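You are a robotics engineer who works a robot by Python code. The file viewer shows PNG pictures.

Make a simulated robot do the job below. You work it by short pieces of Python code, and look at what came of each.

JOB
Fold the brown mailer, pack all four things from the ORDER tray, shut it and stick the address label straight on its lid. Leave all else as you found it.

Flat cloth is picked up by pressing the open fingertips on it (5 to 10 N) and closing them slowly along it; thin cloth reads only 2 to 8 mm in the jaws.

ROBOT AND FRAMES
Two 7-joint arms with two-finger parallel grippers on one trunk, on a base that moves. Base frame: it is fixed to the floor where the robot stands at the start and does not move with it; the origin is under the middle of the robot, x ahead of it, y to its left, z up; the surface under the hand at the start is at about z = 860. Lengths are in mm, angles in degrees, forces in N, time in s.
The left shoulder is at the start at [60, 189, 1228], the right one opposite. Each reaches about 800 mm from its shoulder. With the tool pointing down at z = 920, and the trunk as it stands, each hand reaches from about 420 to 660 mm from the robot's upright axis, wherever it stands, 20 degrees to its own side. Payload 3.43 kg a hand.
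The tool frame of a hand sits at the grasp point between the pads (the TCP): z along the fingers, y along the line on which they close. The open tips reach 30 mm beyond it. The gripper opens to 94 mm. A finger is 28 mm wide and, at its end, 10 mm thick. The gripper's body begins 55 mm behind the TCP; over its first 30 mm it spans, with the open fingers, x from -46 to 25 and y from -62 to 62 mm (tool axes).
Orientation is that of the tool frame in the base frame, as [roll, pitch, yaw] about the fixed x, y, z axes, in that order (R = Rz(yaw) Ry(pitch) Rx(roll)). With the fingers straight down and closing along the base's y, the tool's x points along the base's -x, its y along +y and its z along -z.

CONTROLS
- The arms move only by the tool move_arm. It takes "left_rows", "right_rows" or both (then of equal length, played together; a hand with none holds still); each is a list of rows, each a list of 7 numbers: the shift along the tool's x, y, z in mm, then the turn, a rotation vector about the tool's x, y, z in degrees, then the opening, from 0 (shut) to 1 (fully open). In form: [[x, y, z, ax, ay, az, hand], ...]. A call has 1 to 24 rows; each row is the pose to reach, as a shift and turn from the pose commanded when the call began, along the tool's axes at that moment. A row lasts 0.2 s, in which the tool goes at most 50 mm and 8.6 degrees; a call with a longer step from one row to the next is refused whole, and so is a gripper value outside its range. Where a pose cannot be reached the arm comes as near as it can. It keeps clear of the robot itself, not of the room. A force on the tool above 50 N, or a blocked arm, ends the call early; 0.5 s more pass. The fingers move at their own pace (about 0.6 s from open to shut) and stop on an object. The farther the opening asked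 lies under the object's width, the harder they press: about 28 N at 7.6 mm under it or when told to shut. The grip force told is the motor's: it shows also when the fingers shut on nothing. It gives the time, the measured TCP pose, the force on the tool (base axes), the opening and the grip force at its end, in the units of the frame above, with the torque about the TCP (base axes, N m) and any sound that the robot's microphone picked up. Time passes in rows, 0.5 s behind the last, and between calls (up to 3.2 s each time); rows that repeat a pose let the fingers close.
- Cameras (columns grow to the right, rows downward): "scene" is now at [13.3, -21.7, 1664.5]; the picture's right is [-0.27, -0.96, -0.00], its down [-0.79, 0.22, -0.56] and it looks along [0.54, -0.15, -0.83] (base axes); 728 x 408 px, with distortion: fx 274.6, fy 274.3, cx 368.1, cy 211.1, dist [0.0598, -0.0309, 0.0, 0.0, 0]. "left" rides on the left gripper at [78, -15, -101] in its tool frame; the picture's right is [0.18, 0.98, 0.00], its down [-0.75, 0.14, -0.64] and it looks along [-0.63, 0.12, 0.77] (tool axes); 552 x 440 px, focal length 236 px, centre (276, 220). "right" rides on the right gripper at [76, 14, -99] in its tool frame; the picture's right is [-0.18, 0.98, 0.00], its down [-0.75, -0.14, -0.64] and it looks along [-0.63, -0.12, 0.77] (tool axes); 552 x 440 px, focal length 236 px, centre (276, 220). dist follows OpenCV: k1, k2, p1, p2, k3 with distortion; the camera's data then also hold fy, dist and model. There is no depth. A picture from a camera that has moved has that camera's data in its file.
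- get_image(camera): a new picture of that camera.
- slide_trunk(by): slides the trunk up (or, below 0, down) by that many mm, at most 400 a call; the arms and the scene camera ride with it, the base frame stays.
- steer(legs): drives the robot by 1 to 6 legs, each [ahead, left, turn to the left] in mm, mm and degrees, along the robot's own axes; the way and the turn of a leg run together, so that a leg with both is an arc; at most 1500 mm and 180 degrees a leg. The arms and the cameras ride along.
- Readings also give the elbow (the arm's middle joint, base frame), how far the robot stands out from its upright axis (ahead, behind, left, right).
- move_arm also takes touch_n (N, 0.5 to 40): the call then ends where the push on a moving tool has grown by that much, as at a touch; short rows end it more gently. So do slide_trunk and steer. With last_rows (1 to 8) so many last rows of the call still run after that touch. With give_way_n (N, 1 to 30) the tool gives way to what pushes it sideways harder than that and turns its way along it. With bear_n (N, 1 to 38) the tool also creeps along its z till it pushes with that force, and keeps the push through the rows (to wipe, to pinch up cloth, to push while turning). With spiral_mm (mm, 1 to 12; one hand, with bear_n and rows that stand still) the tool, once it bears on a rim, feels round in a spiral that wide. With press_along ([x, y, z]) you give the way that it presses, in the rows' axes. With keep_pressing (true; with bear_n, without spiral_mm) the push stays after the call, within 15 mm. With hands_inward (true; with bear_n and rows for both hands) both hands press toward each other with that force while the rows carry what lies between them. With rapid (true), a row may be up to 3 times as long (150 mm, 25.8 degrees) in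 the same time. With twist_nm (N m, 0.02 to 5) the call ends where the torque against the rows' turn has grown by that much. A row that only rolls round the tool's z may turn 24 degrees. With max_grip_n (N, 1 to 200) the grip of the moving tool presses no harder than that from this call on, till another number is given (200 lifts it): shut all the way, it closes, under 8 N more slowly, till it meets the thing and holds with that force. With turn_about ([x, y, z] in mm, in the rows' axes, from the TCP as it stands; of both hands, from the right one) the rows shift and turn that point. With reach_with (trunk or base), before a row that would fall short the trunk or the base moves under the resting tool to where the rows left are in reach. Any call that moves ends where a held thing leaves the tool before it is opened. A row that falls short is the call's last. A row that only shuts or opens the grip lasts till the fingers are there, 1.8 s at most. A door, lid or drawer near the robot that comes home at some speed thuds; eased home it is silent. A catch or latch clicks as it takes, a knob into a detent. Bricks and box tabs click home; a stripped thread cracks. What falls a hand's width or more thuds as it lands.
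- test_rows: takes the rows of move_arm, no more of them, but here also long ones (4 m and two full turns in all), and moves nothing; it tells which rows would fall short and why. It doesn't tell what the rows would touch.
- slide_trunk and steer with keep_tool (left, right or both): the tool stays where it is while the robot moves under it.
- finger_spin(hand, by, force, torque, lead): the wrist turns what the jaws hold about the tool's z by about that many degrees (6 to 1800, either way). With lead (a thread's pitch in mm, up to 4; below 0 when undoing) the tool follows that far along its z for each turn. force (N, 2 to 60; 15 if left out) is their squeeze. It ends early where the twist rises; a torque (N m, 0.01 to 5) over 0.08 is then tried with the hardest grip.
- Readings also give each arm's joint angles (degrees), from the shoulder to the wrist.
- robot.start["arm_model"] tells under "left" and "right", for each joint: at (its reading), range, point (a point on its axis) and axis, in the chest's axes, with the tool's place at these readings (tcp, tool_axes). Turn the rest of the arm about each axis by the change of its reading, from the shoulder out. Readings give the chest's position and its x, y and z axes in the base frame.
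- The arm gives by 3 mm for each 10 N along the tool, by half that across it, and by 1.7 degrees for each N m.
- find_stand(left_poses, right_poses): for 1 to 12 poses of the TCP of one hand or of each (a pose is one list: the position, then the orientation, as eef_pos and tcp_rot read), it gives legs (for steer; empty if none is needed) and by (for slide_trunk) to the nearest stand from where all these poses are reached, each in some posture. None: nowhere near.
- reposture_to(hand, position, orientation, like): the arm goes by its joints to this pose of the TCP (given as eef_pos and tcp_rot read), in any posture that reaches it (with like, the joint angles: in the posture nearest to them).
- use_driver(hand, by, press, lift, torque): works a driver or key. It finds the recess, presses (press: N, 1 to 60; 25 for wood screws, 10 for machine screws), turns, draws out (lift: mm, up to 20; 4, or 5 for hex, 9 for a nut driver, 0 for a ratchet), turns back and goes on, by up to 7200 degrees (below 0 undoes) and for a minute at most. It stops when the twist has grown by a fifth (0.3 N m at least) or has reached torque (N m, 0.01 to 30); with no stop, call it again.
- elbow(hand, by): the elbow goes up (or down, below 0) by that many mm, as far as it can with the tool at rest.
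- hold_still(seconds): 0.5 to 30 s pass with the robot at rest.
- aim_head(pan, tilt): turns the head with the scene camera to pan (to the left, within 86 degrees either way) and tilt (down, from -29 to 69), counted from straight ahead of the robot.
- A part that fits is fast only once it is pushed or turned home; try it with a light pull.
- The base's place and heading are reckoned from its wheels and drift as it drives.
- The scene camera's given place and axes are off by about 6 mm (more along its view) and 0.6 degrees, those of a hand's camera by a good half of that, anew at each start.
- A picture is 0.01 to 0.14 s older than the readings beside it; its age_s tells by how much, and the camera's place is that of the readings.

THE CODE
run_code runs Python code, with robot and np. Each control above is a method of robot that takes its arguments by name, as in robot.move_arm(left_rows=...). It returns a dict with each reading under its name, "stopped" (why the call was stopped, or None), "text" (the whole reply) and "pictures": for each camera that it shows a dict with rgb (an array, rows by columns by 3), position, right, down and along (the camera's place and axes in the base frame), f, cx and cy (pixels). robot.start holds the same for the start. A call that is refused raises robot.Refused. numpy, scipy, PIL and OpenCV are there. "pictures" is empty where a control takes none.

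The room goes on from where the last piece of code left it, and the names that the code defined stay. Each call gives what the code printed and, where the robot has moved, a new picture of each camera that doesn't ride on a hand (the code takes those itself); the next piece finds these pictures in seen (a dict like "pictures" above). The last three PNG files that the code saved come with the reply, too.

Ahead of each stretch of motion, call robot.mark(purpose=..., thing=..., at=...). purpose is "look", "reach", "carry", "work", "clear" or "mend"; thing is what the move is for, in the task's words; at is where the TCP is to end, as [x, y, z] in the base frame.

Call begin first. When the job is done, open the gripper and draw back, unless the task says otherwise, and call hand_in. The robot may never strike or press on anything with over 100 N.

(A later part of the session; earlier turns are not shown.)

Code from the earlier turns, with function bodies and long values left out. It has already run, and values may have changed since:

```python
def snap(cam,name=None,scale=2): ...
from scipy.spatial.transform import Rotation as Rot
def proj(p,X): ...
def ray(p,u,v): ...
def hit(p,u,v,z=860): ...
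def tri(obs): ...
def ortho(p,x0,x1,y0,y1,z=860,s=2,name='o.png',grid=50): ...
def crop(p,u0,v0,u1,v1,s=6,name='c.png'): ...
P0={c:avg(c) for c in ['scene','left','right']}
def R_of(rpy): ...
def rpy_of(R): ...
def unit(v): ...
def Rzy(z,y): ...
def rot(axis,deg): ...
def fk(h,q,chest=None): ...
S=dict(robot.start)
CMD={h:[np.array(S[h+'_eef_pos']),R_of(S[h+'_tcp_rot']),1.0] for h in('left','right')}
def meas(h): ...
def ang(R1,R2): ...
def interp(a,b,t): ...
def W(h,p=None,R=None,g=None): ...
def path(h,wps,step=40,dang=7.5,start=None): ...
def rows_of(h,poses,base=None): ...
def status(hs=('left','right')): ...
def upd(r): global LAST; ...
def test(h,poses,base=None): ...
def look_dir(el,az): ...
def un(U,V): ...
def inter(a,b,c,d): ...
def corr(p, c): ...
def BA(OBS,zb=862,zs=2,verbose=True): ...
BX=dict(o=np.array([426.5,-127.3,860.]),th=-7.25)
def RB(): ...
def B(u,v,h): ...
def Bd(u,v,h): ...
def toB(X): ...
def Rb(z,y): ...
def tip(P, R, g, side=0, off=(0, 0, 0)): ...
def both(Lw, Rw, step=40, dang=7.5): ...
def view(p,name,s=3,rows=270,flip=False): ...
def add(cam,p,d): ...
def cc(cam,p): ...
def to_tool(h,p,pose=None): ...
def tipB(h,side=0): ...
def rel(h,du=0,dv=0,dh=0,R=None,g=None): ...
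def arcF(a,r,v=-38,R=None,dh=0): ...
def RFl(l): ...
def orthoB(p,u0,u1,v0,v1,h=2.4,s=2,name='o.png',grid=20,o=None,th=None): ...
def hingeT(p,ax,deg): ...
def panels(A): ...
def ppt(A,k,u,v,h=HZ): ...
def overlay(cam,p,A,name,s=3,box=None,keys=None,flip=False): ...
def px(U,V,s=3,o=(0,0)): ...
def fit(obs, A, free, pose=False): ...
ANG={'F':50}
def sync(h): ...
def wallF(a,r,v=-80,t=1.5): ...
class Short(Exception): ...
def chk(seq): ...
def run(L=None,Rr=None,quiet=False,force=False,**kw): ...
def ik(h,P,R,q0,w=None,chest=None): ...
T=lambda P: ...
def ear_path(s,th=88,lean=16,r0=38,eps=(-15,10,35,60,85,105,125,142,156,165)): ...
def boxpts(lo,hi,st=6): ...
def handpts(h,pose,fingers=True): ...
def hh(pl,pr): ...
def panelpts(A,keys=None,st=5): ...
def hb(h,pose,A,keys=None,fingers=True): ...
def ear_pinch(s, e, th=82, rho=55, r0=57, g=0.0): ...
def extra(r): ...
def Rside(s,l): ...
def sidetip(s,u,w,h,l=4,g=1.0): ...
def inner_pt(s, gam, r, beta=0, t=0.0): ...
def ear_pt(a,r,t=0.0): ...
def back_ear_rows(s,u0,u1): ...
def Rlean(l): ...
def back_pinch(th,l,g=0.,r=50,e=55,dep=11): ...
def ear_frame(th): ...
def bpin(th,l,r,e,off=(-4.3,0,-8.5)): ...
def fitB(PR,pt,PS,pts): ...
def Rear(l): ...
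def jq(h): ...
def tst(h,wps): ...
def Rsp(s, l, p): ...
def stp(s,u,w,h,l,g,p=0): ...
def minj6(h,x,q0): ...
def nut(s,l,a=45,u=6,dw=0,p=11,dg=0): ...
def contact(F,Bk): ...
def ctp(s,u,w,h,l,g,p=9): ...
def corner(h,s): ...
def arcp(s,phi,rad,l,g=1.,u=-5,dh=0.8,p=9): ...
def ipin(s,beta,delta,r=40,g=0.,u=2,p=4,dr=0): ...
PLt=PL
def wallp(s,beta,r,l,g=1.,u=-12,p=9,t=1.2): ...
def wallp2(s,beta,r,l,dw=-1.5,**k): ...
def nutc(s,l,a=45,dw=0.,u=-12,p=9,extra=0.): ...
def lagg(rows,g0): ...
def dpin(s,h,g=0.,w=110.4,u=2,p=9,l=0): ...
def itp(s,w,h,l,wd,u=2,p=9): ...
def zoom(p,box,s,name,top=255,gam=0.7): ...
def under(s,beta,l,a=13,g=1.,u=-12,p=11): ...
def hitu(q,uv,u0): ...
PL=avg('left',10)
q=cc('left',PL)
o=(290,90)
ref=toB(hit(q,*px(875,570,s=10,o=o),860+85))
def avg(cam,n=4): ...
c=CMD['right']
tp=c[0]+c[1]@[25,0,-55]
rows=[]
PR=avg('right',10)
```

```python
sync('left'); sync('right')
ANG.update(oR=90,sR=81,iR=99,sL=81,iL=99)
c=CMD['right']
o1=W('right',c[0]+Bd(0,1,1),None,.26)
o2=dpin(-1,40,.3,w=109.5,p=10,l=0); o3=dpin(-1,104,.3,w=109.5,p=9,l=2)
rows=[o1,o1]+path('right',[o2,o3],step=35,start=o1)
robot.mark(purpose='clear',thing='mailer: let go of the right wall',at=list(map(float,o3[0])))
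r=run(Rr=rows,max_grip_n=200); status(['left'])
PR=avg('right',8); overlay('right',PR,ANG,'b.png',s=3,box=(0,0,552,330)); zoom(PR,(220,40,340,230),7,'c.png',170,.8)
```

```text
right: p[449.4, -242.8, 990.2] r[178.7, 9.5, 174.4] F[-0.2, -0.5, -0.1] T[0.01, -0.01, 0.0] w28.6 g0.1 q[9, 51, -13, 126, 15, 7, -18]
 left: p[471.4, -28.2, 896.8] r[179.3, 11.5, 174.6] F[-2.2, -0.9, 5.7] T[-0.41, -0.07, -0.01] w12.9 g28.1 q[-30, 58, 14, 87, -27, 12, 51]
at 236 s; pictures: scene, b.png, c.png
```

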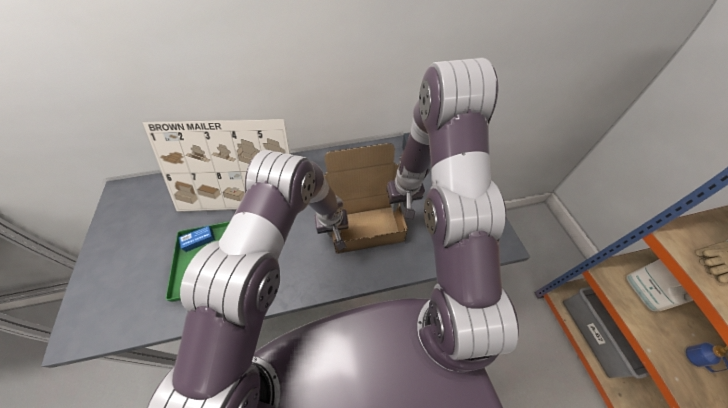

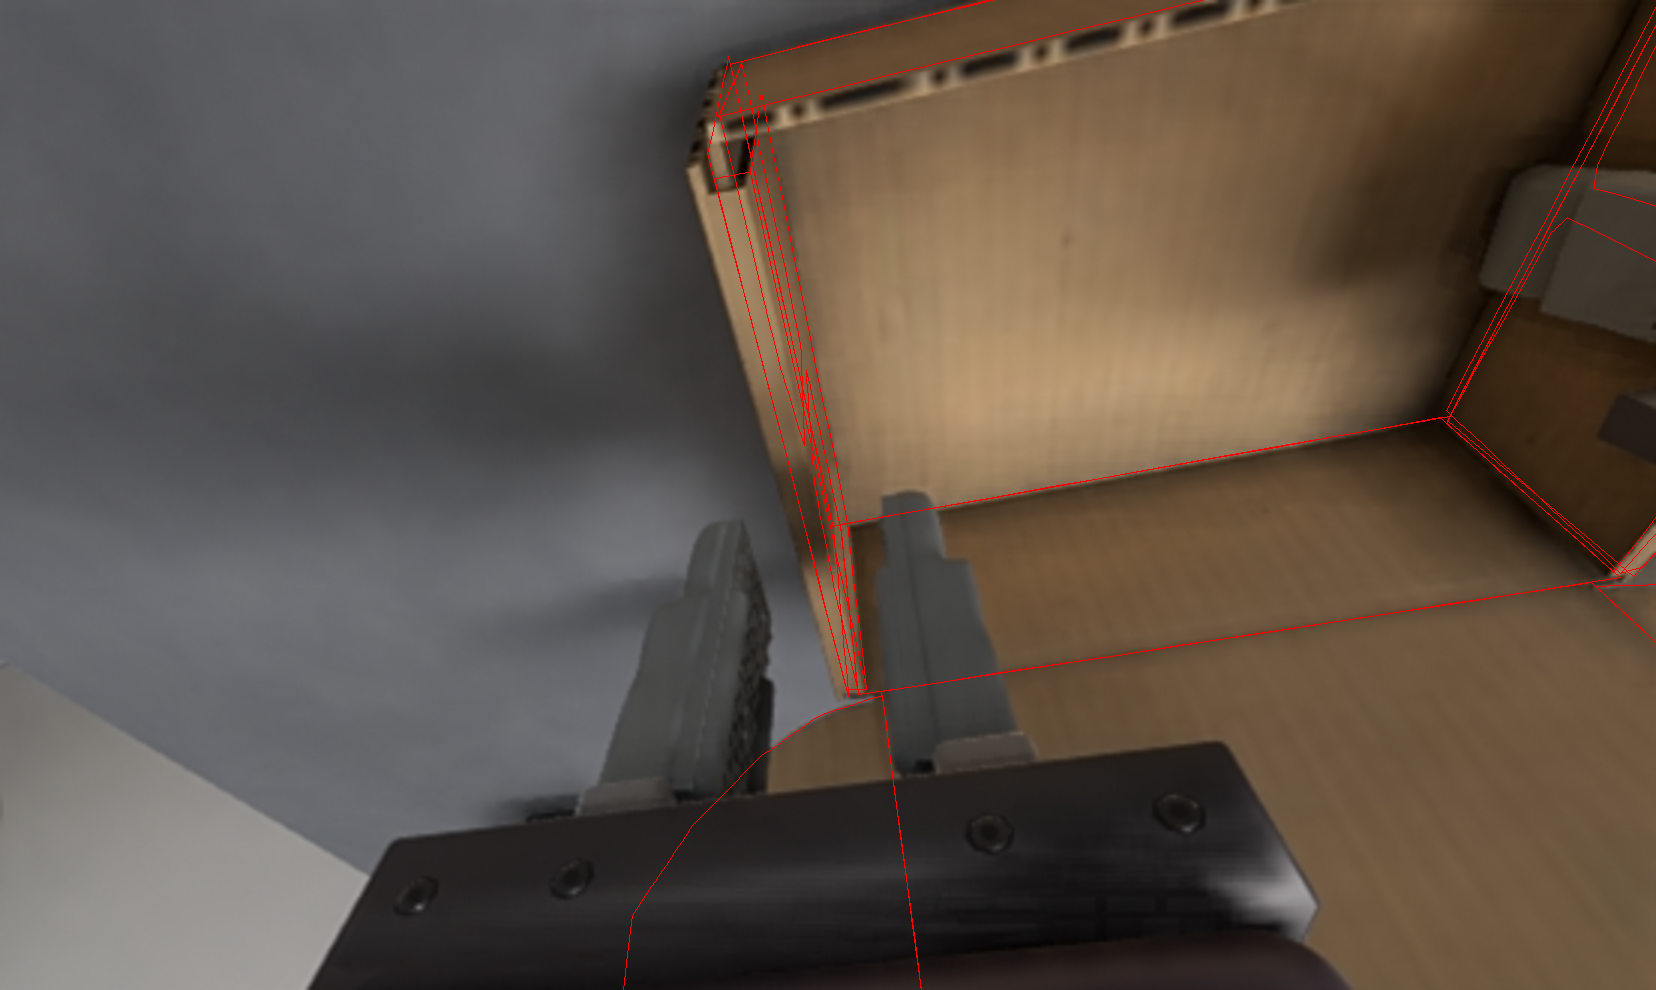

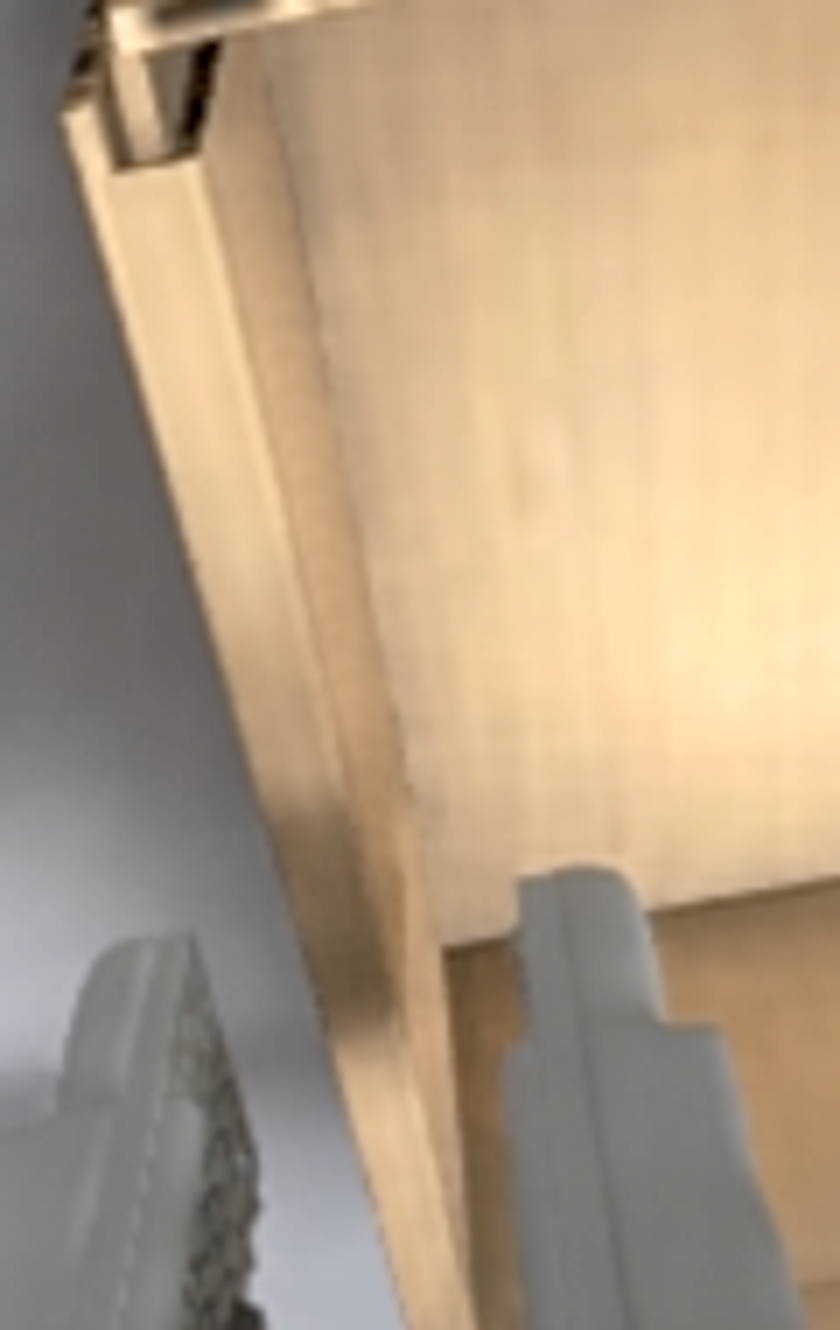

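```python
q=cc('left',PLt)
def vedge(q,top,bot,zb=862.5):
    b=hit(q,*bot,zb); zs=np.arange(zb,zb+60,.25); d=[np.linalg.norm((hit(q,*top,z)-b)[:2]) for z in zs]; i=int(np.argmin(d)); return zs[i],round(d[i],1),b.round(1)
for n,t,b in(('red',(1516,120),(1490,117)),('red',(1384,333),(1366,321)),('yel',(1347,389),(1339,382)),('yel',(1254,576),(1243,567)),('blue',(1490,581),(1449,550)),('blue',(1450,648),(1415,612)),('grey',(1562,461),(1542,446))):
    print(n,vedge(q,px(*t),px(*b)))
for n,z,pts in(('red',880,((1516,120),(1634,141),(1482,342),(1384,333))),('yel',871,((1347,389),(1485,384),(1362,565),(1254,576)))):
    X=np.array([hit(q,*px(*p),z) for p in pts]); print(n,X.round(1).tolist(),X.mean(0).round(1),[round(np.linalg.norm(X[i]-X[i-1]),1) for i in range(4)])
print('tray',[hit(q,*px(*p),z).round(0) for p,z in(((1150,640),885),((1125,607),860),((1585,645),885))])
zoom(PLt,(360,0,552,230),6,'c.png',255,1.)
zoom(P0['scene'] if 'scene' in P0 else P0,(155,200,285,310),9,'a.png',255,1.)
```

```text
red (np.float64(871.75), np.float64(0.5), array([403.8, 235.6, 862.5]))
red (np.float64(872.75), np.float64(0.6), array([463.4, 234.4, 862.5]))
yel (np.float64(867.75), np.float64(0.5), array([485.7, 238.4, 862.5]))
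yel (np.float64(870.25), np.float64(0.8), array([574.3, 246.5, 862.5]))
blue (np.float64(887.5), np.float64(0.2), array([565.5, 356.4, 862.5]))
blue (np.float64(889.25), np.float64(1.6), array([605.9, 368.5, 862.5]))
grey (np.float64(873.75), np.float64(1.1), array([510.1, 358.9, 862.5]))
red [[403.0, 226.8, 880.0], [404.5, 271.3, 880.0], [462.9, 268.3, 880.0], [461.7, 226.5, 880.0]] [433.  248.2 880. ] [np.float64(58.7), np.float64(44.5), np.float64(58.5), np.float64(41.8)]
yel [[484.9, 234.9, 871.0], [481.0, 294.3, 871.0], [567.6, 301.0, 871.0], [573.2, 246.3, 871.0]] [526.6 269.1 871. ] [np.float64(89.0), np.float64(59.6), np.float64(86.9), np.float64(55.0)]
tray [array([599., 197., 885.]), array([600., 197., 860.]), array([613., 464., 885.])]
at 236 s; pictures: c.png, a.png
```

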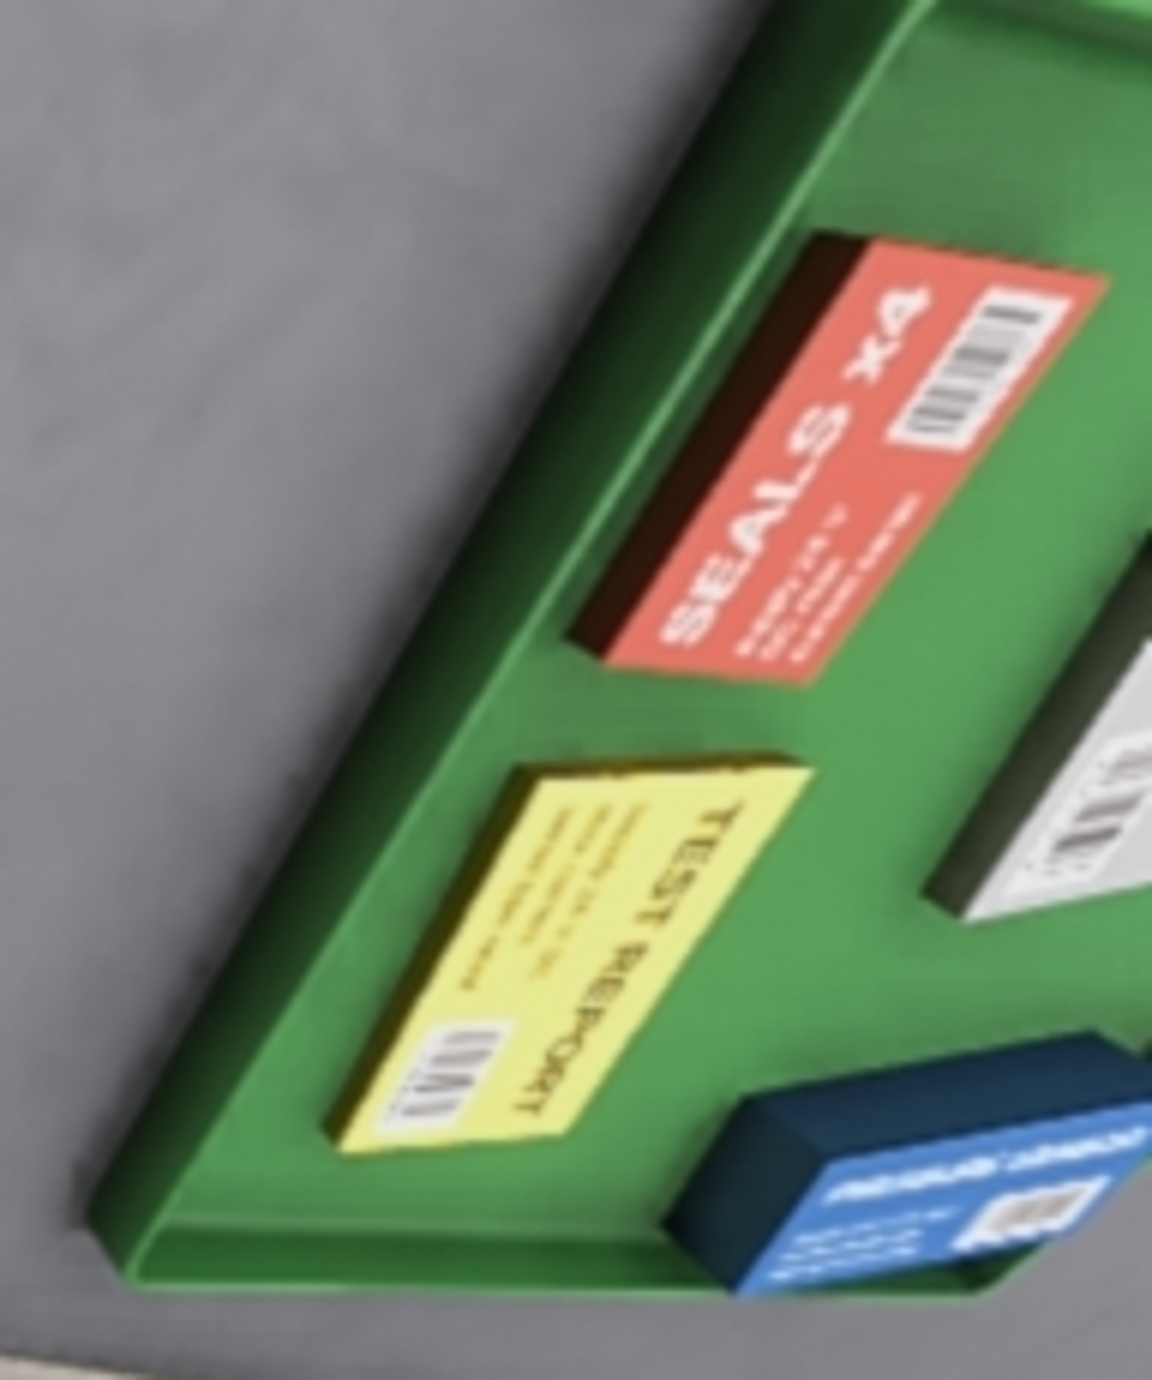

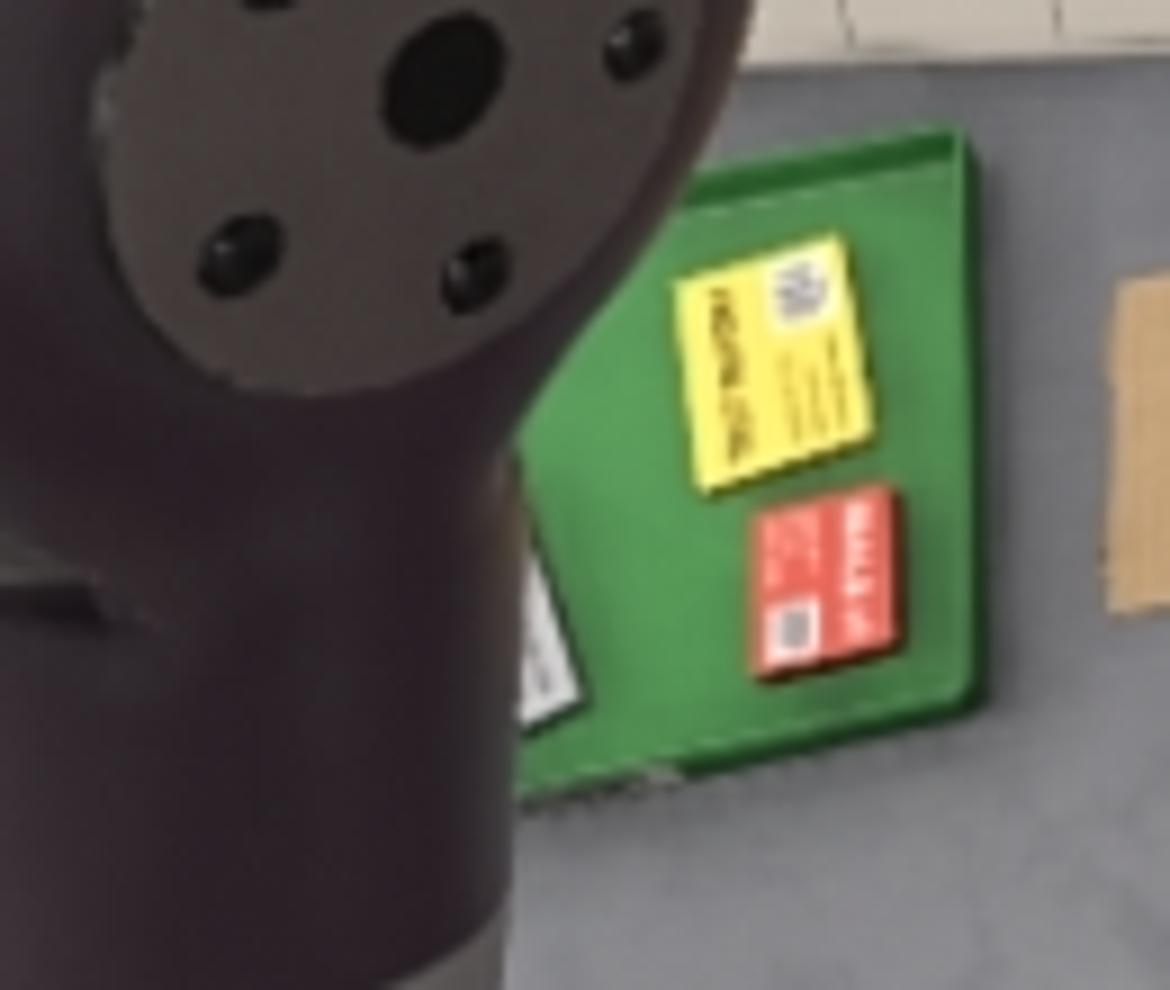

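```python
def Rg(yaw,p=0,l=0):
    # fingers close across heading 'yaw' (base frame), camera toward the robot side of that heading, body pitched back by p
    f=np.array([np.cos(np.radians(yaw)),np.sin(np.radians(yaw)),0]); y=np.array([-f[1],f[0],0]); z=f*np.sin(np.radians(p))-np.array([0,0,1])*np.cos(np.radians(p))
    return np.column_stack([np.cross(y,z),y,z])
c=CMD['left']
o1=W('left',c[0]+Bd(0,0,1.5),None,.27)
o2=dpin(1,45,.3,w=110.5,p=10); o3=dpin(1,106,.3,w=113,p=9)
YH=tip([522,268,935],Rg(5,3),.85)
via=interp(o3,YH,.4); via[0][2]=o3[0][2]+3
Lr=[o1,o1]+path('left',[o2,o3,via,YH],step=42,start=o1)
RP=tip(B(-12,-222,150),Rear(0),.3)
v1=interp(CMD['right'],RP,.3); v1[0]=v1[0]+Bd(-12,-14,0)
Rr=path('right',[v1,RP],dang=8.3)
print([round(float(hb('left',x,ANG,['lid','dL','B','tuck','F'])),1) for x in Lr],[round(float(hb('right',x,ANG,['lid','dR','B','tuck','sR'])),1) for x in Rr])
robot.mark(purpose='reach',thing='TEST REPORT in the ORDER tray',at=list(map(float,YH[0])))
r=run(L=Lr,Rr=Rr)
PL=avg('left',6); view(PL,'c.png',rows=330); PLy=PL
PS=avg('scene'); overlay('scene',PS,ANG,'a.png',s=5)
```

```text
[26.1, 26.1, 41.4, 41.3, 41.1, 36.1, 30.8, 26.0, 38.0, 68.1, 100.1, 134.2, 168.6] [19.9, 24.1, 30.9, 38.0, 35.6, 34.1, 34.1, 35.4, 37.5, 40.2, 43.6, 47.8]
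 left: p[520.8, 268.6, 968.8] r[179.1, 3.2, -175.3] F[0.1, 0.5, 0.5] T[0.02, -0.01, 0.01] w79.6 g0.1 q[10, 52, 8, 88, -1, 28, -4]
 right: p[429.4, -353.1, 1038.0] r[-179.6, -0.8, -95.7] F[0.9, 0.0, 0.2] T[-0.01, -0.04, -0.03] w28.6 g0.1 q[24, 47, -14, 116, -1, 30, -107]
at 240 s; pictures: scene, c.png, a.png
```

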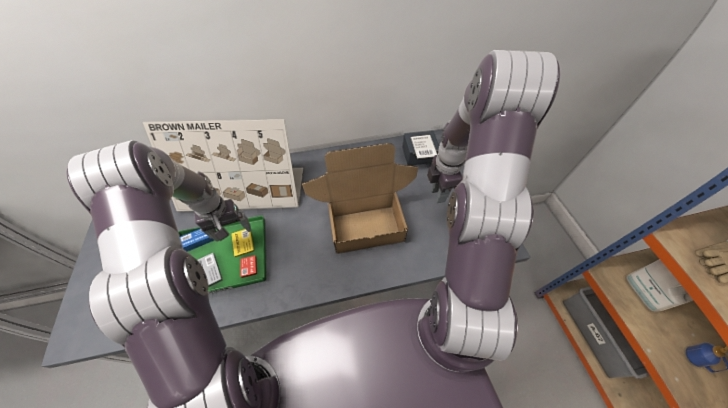

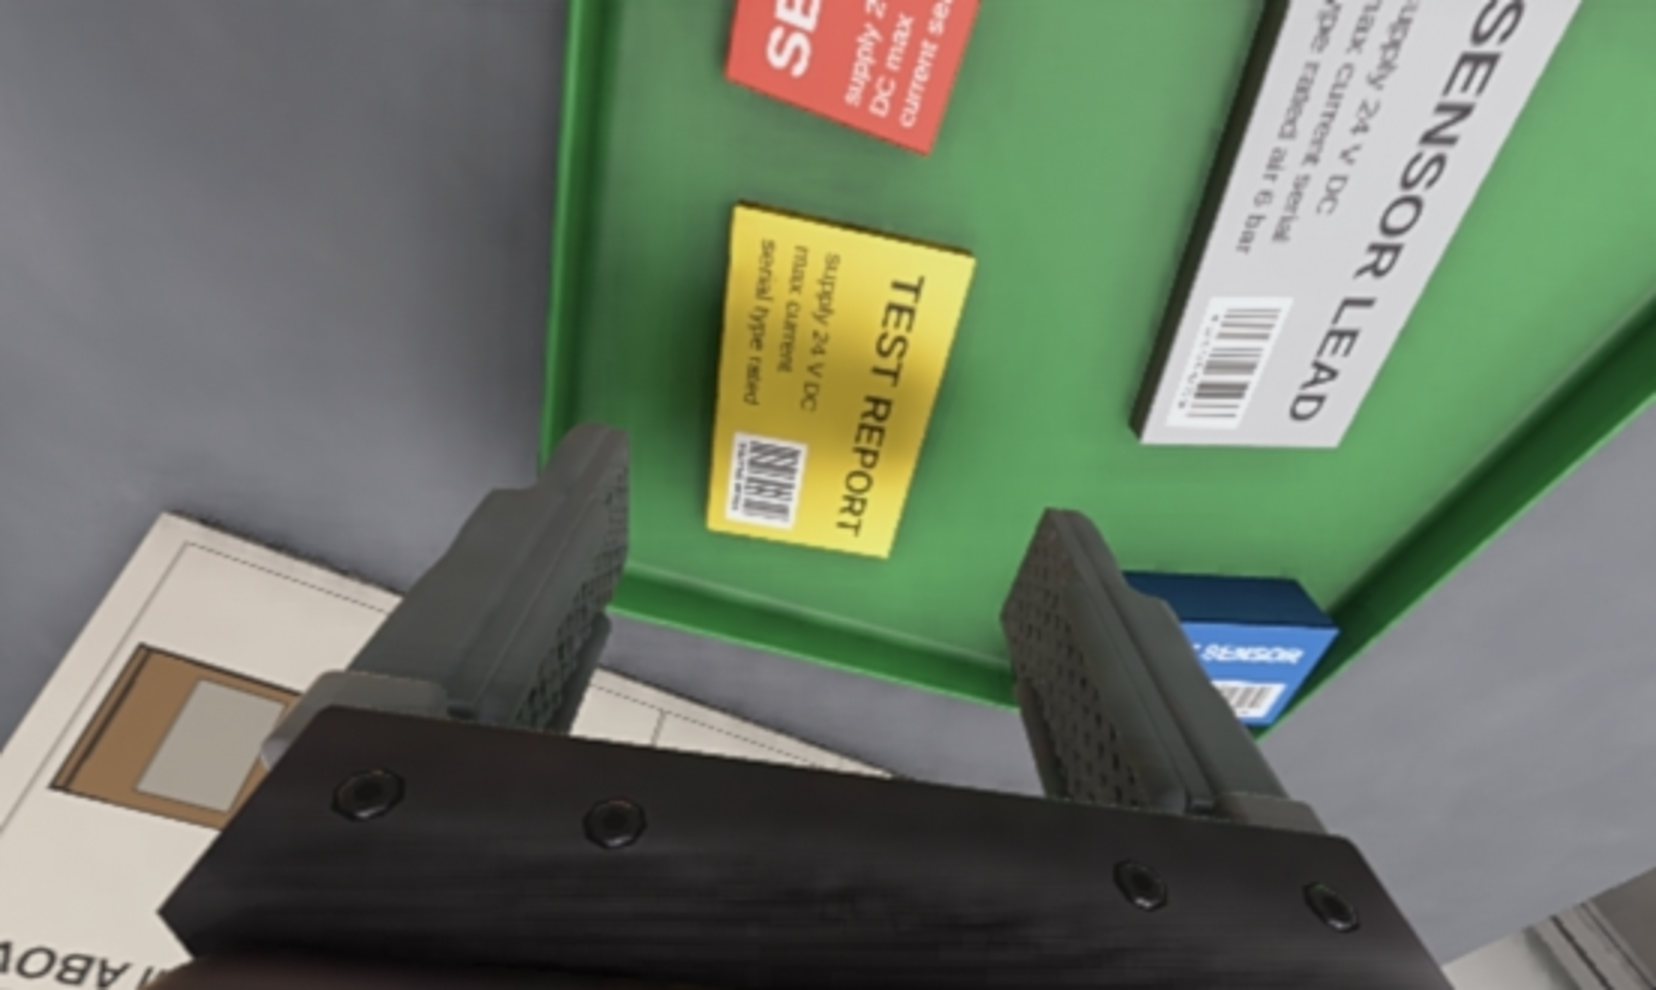

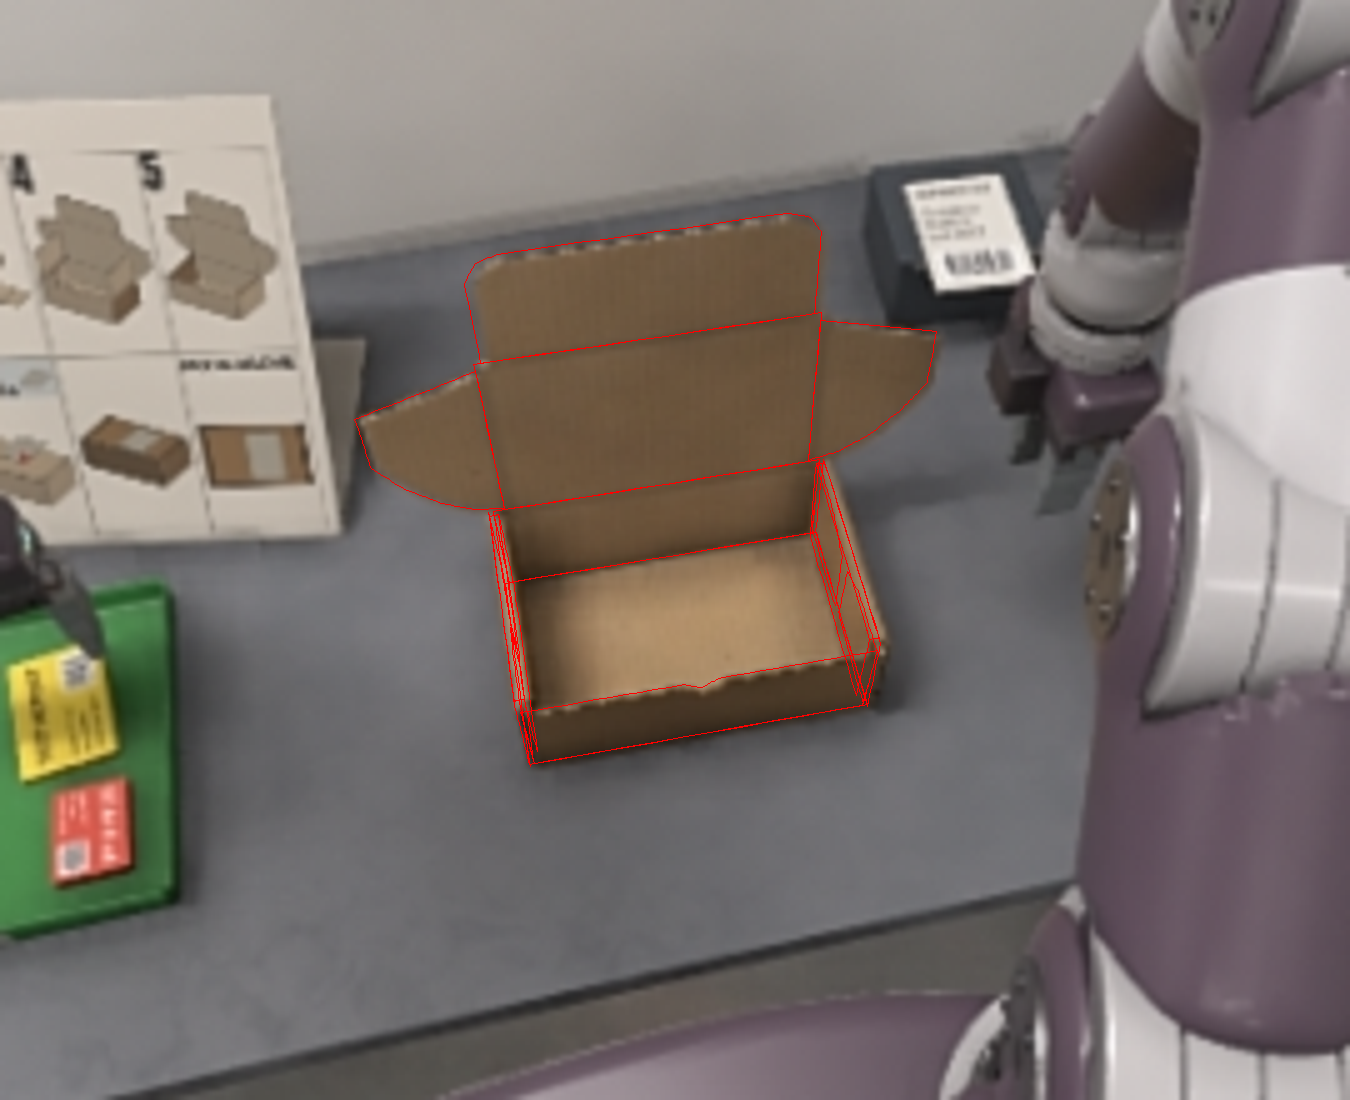

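```python
qa,qb=cc('left',PLt),cc('left',PLy)
for n,a,b in(('y nr',(1347,389),(736,208)),('y nl',(1485,384),(975,261)),('y fl',(1362,565),(888,558)),('y fr',(1254,576),(707,528)),('y nr bot',(1339,382),(742,200)),('r fr',(1384,333),(728,79)),('r fl',(1482,342),(928,154)),('g fr',(1562,461),(1141,443)),('g fr bot',(1542,446),(1130,424)),('b nl bot',(1625,516),(1296,580))):
    try: print(n,tri([(qa,px(*a)),(qb,px(*b))]))
    except Exception as e: print(e); break
```

```text
not enough values to unpack (expected 3, got 2)
at 240 s; pictures: none, as the robot has not moved
```

```python
for n,a,b in(('y nr',(1347,389),(736,208)),('y nl',(1485,384),(975,261)),('y fl',(1362,565),(888,558)),('y fr',(1254,576),(707,528)),('y nr bot',(1339,382),(742,200)),('r fr',(1384,333),(728,79)),('r fl',(1482,342),(928,154)),('g fr',(1562,461),(1141,443)),('g fr bot',(1542,446),(1130,424)),('b nl bot',(1625,516),(1296,580))):
    X,e=tri([(qa,*px(*a)),(qb,*px(*b))]); print(n,X.round(1),e)
for z in (868,870,872):
    X=np.array([hit(qb,*px(*p),z) for p in((736,208),(975,261),(888,558),(707,528))]); print(z,X.mean(0).round(1),[round(np.linalg.norm(X[i]-X[i-1]),1) for i in range(4)],np.degrees(np.arctan2(*(X[2]+X[3]-X[0]-X[1])[1::-1])).round(1))
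print(vedge(qb,px(736,208),px(742,200),864),vedge(qb,px(975,261),px(972,251),864),vedge(qb,px(1141,443),px(1130,424),864),vedge(qb,px(1338,630),px(1296,580),864))
```

```text
y nr [484.8 236.6 869.3] [array([ 0.4, -0.7]), array([-0.4,  1.1])]
y nl [480.1 294.1 871.2] [array([ 0.5, -0.7]), array([-0.6,  1.2])]
y fl [567.4 301.7 870.2] [array([ 0.1, -0.4]), array([-0.2,  0.6])]
y fr [570.2 243.4 873.2] [array([ 0.1, -0.7]), array([-0.3,  1. ])]
y nr bot [484.3 237.3 863.5] [array([ 0.5, -0.9]), array([-0.5,  1.5])]
r fr [462.1 231.3 875.5] [array([ 0.7, -1. ]), array([-0.6,  1.9])]
r fl [463.4 275.1 874.7] [array([ 1. , -1.2]), array([-1. ,  2.1])]
g fr [509.3 356.  875.3] [array([ 0.5, -0.8]), array([-0.7,  1.1])]
g fr bot [508.5 356.1 864.2] [array([ 0.4, -0.5]), array([-0.5,  0.8])]
b nl bot [544.  442.6 863.2] [array([ 0.6, -0.8]), array([-0.8,  1.1])]
868 [526.2 269.3 868. ] [np.float64(88.4), np.float64(58.5), np.float64(88.6), np.float64(59.1)] 4.5
870 [525.4 269.1 870. ] [np.float64(87.5), np.float64(57.9), np.float64(87.7), np.float64(58.5)] 4.5
872 [524.5 268.9 872. ] [np.float64(86.6), np.float64(57.3), np.float64(86.8), np.float64(57.9)] 4.5
(np.float64(874.5), np.float64(0.5), array([483.2, 237.5, 864. ])) (np.float64(872.0), np.float64(0.5), array([478.7, 294.4, 864. ])) (np.float64(875.5), np.float64(0.6), array([507.8, 356.2, 864. ])) (np.float64(890.75), np.float64(0.2), array([542.2, 441.6, 864. ]))
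at 240 s; pictures: none, as the robot has not moved
```

```python
sync('left')
def tipz(h): 
    P,R=meas(h); return (P+R@[0,0,30]).round(1)
def pick(h,xy,R,ztip,g,thing,pre=None,grip=12,touch=True):
    a=tip([xy[0],xy[1],ztip+9],R,g); b=tip([xy[0],xy[1],ztip-2.5 if touch else ztip],R,g)
    robot.mark(purpose='reach',thing=thing,at=list(map(float,b[0])))
    k='L' if h=='left' else 'Rr'
    if touch:
        run(**{k:path(h,(pre or [])+[a],step=28)},quiet=True)
        r=run(**{k:path(h,[b],step=4)},touch_n=4,quiet=True); print('tips',tipz(h),r['stopped'])
        up=0.8 if r['stopped'] else 0
    else:
        run(**{k:path(h,(pre or [])+[a,b],step=28)},quiet=True); up=0; print('tips',tipz(h))
    c=W(h,CMD[h][0]+[0,0,up],None,0.)
    return run(**{k:[c,c]},max_grip_n=grip)
r=pick('left',(525.5,269),Rg(4.5,2),864,.82,'TEST REPORT')
PL=avg('left'); view(PL,'c.png',rows=330)
```

```text
t 242.8 stopped in row 3 (left hand): the force on the tool changed by as much as was asked; the commanded pose now lies on the row's line, as far along as the tool got
tips [526.8 268.1 864.2] stopped in row 3 (left hand): the force on the tool changed by as much as was asked; the commanded pose now lies on the row's line, as far along as the tool got
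 left: p[525.4, 267.6, 894.6] r[-179.9, 2.0, -175.6] F[0.1, -0.5, 1.4] T[-0.01, -0.03, 0.03] w57.6 g9.6 q[10, 64, 9, 79, 1, 26, -6]
at 244 s; pictures: scene, c.png
```

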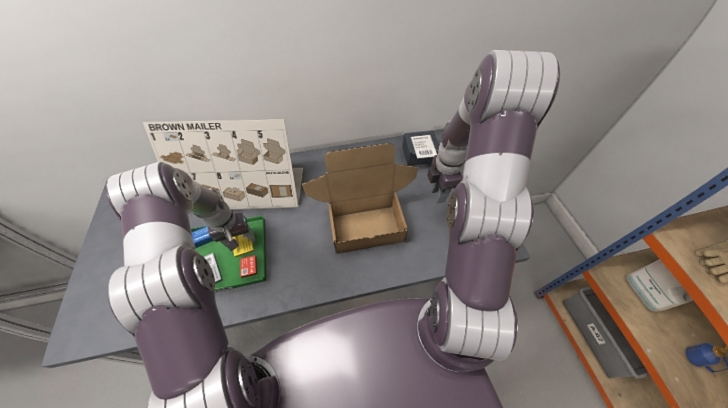

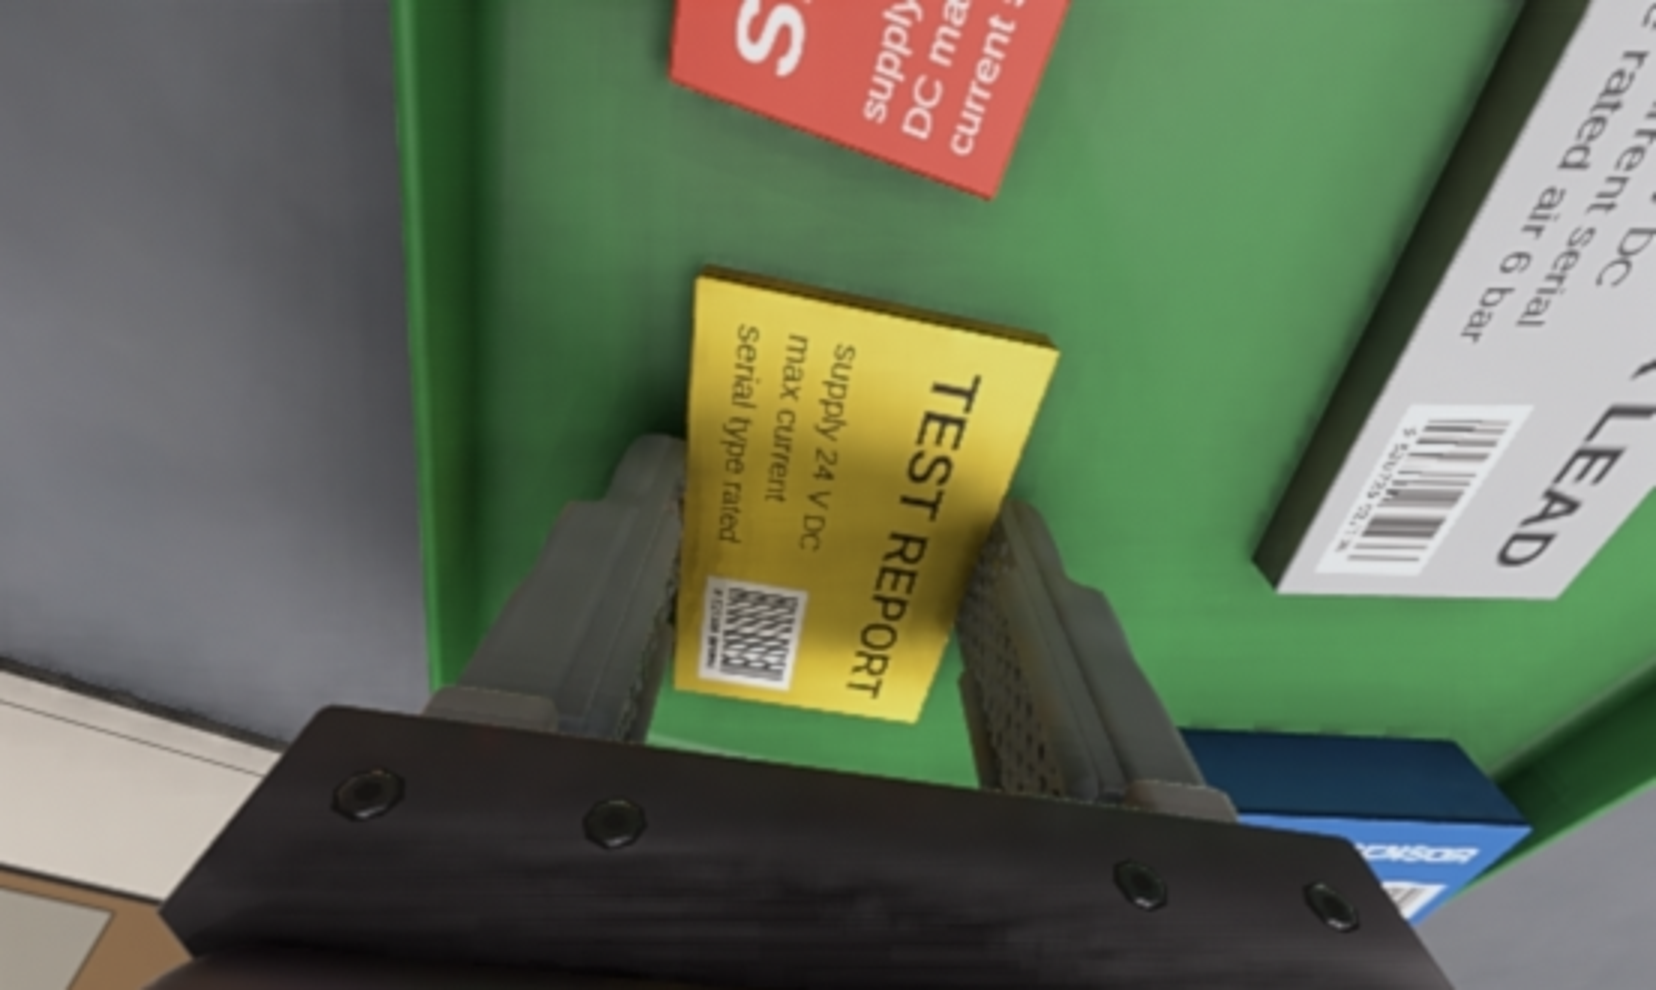

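```python
def smooth(h,wps,step=42,dang=7.5,rad=45,start=None,ease=True):
    # polyline with rounded corners, resampled evenly
    P=[start or CMD[h]]+[[np.array(w[0],float),w[1],w[2]] for w in wps]; pts=[P[0]]
    for i in range(1,len(P)-1):
        a,b,c=P[i-1],P[i],P[i+1]; la=np.linalg.norm(b[0]-a[0])+1e-6; lc=np.linalg.norm(c[0]-b[0])+1e-6
        s=interp(b,a,min(.5,rad/la)); e=interp(b,c,min(.5,rad/lc))
        for t in np.linspace(0,1,9): pts.append(interp(interp(s,b,t),interp(b,e,t),t))
    pts.append(P[-1])
    d=np.r_[0,np.cumsum([max(np.linalg.norm(b[0]-a[0])/step,ang(a[1],b[1])/dang,1e-6) for a,b in zip(pts[:-1],pts[1:])])]
    n=int(np.ceil(d[-1]+(1 if ease else 0))); w=np.ones(n)
    if ease and n>2: w[0]=w[-1]=.5
    ss=np.cumsum(w)/w.sum()*d[-1]; out=[]
    for s in ss:
        i=min(np.searchsorted(d,s-1e-9)-1,len(pts)-2); i=max(i,0); out.append(interp(pts[i],pts[i+1],min(1,(s-d[i])/(d[i+1]-d[i]))))
    return out
def carry(h,u,v,htip,R,thing,zc=985):
    c=CMD[h]; t0=c[0]+c[1]@[0,0,30]
    w1=tip([t0[0]-12,t0[1]-15,zc-25],c[1],0.); m=tip(B(u-4,175,zc-860),R,0.); w2=tip(B(u-2,v,zc-860),R,0.); w3=tip(B(u,v,htip+9),R,0.)
    w0=W(h,c[0]+[0,0,35],None,0.)
    rows=smooth(h,[w0,w1,m,w2,w3],rad=35)
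    print('clear',round(min(hb(h,x,ANG,['lid','dL','B','tuck','F','iL','iR','sL']) for x in rows),1),len(rows))
    robot.mark(purpose='carry',thing=thing,at=list(map(float,tip(B(u,v,htip),R,0)[0])))
    r=run(L=rows); return r
r=carry('left',0,37,3.2,Rg(BX['th'],2),'TEST REPORT into the mailer')
PL=avg('left'); overlay('left',PL,ANG,'c.png',s=3,box=(0,0,552,330))
```

```text
clear 12.7 14
 left: p[463.2, -100.7, 900.8] r[179.8, 1.9, 174.2] F[0.7, 0.4, -1.1] T[0.01, 0.03, 0.02] w57.6 g9.9 q[-36, 66, 9, 71, -2, 32, 32]
at 248 s; pictures: scene, c.png
```

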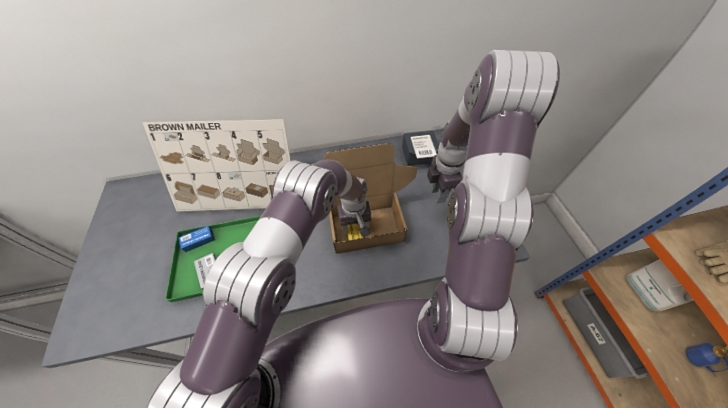

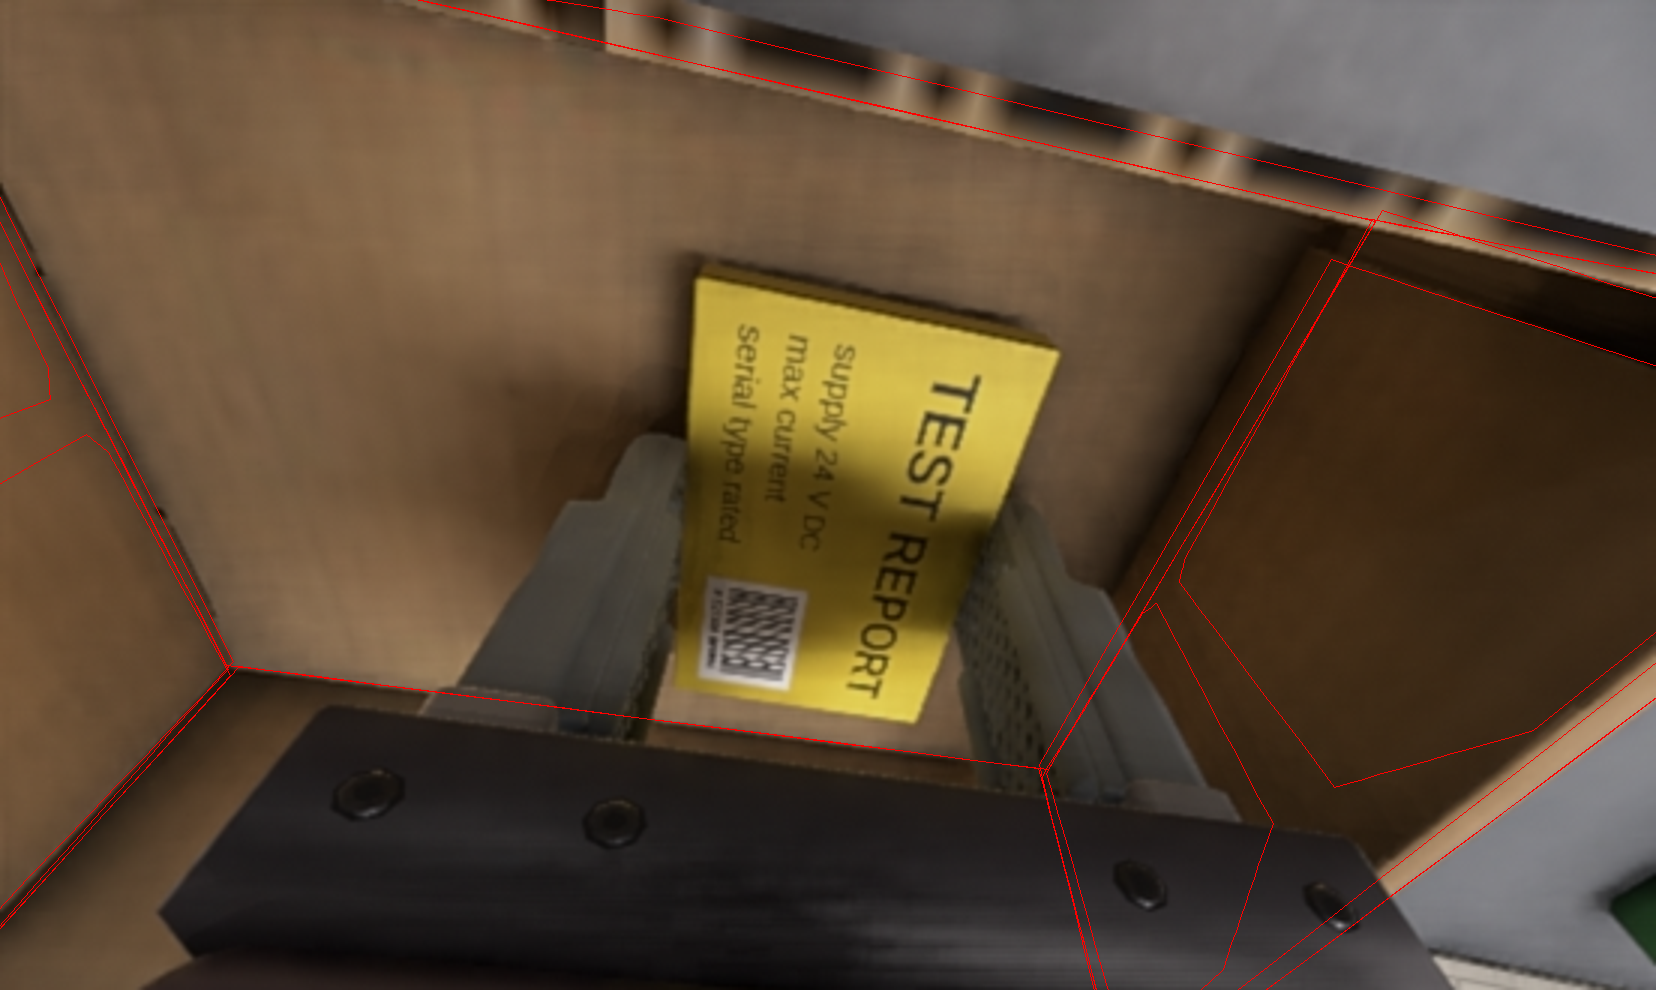

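```python
PLb=avg('left',12); zoom(PLb,(0,50,110,240),7,'b.png',140,.8); zoom(PLb,(350,60,470,230),7,'c.png',80,.8)
def setdown(h,depth=12,g=.78):
    r=run(L=path(h,[rel(h,0,0,-depth)],step=4),touch_n=3,quiet=True); print('tips',toB(tipz(h)).round(1),bool(r['stopped']))
    return r
r=setdown('left',11)
qb=cc('left',PLy)
G=np.array([hit(qb,*px(*p),875.5) for p in((1141,443),(1337,448),(1283,3),(1578,3))]); print(G.round(1),np.linalg.norm(G[1]-G[0]),np.degrees(np.arctan2(*(G[0]-G[2])[1::-1])),np.degrees(np.arctan2(*(G[1]-G[3])[1::-1])))
```

```text
t 249.1 stopped in row 3 (left hand): the force on the tool changed by as much as was asked; the commanded pose now lies on the row's line, as far along as the tool got
tips [-1.7 35.9  2.8] True
[[508.3 355.9 875.5]
 [495.1 409.7 875.5]
 [421.6 332.6 875.5]
 [406.5 387.4 875.5]] 55.37991760593766 15.060931773338057 14.142567916828707
at 249 s; pictures: scene, b.png, c.png
```

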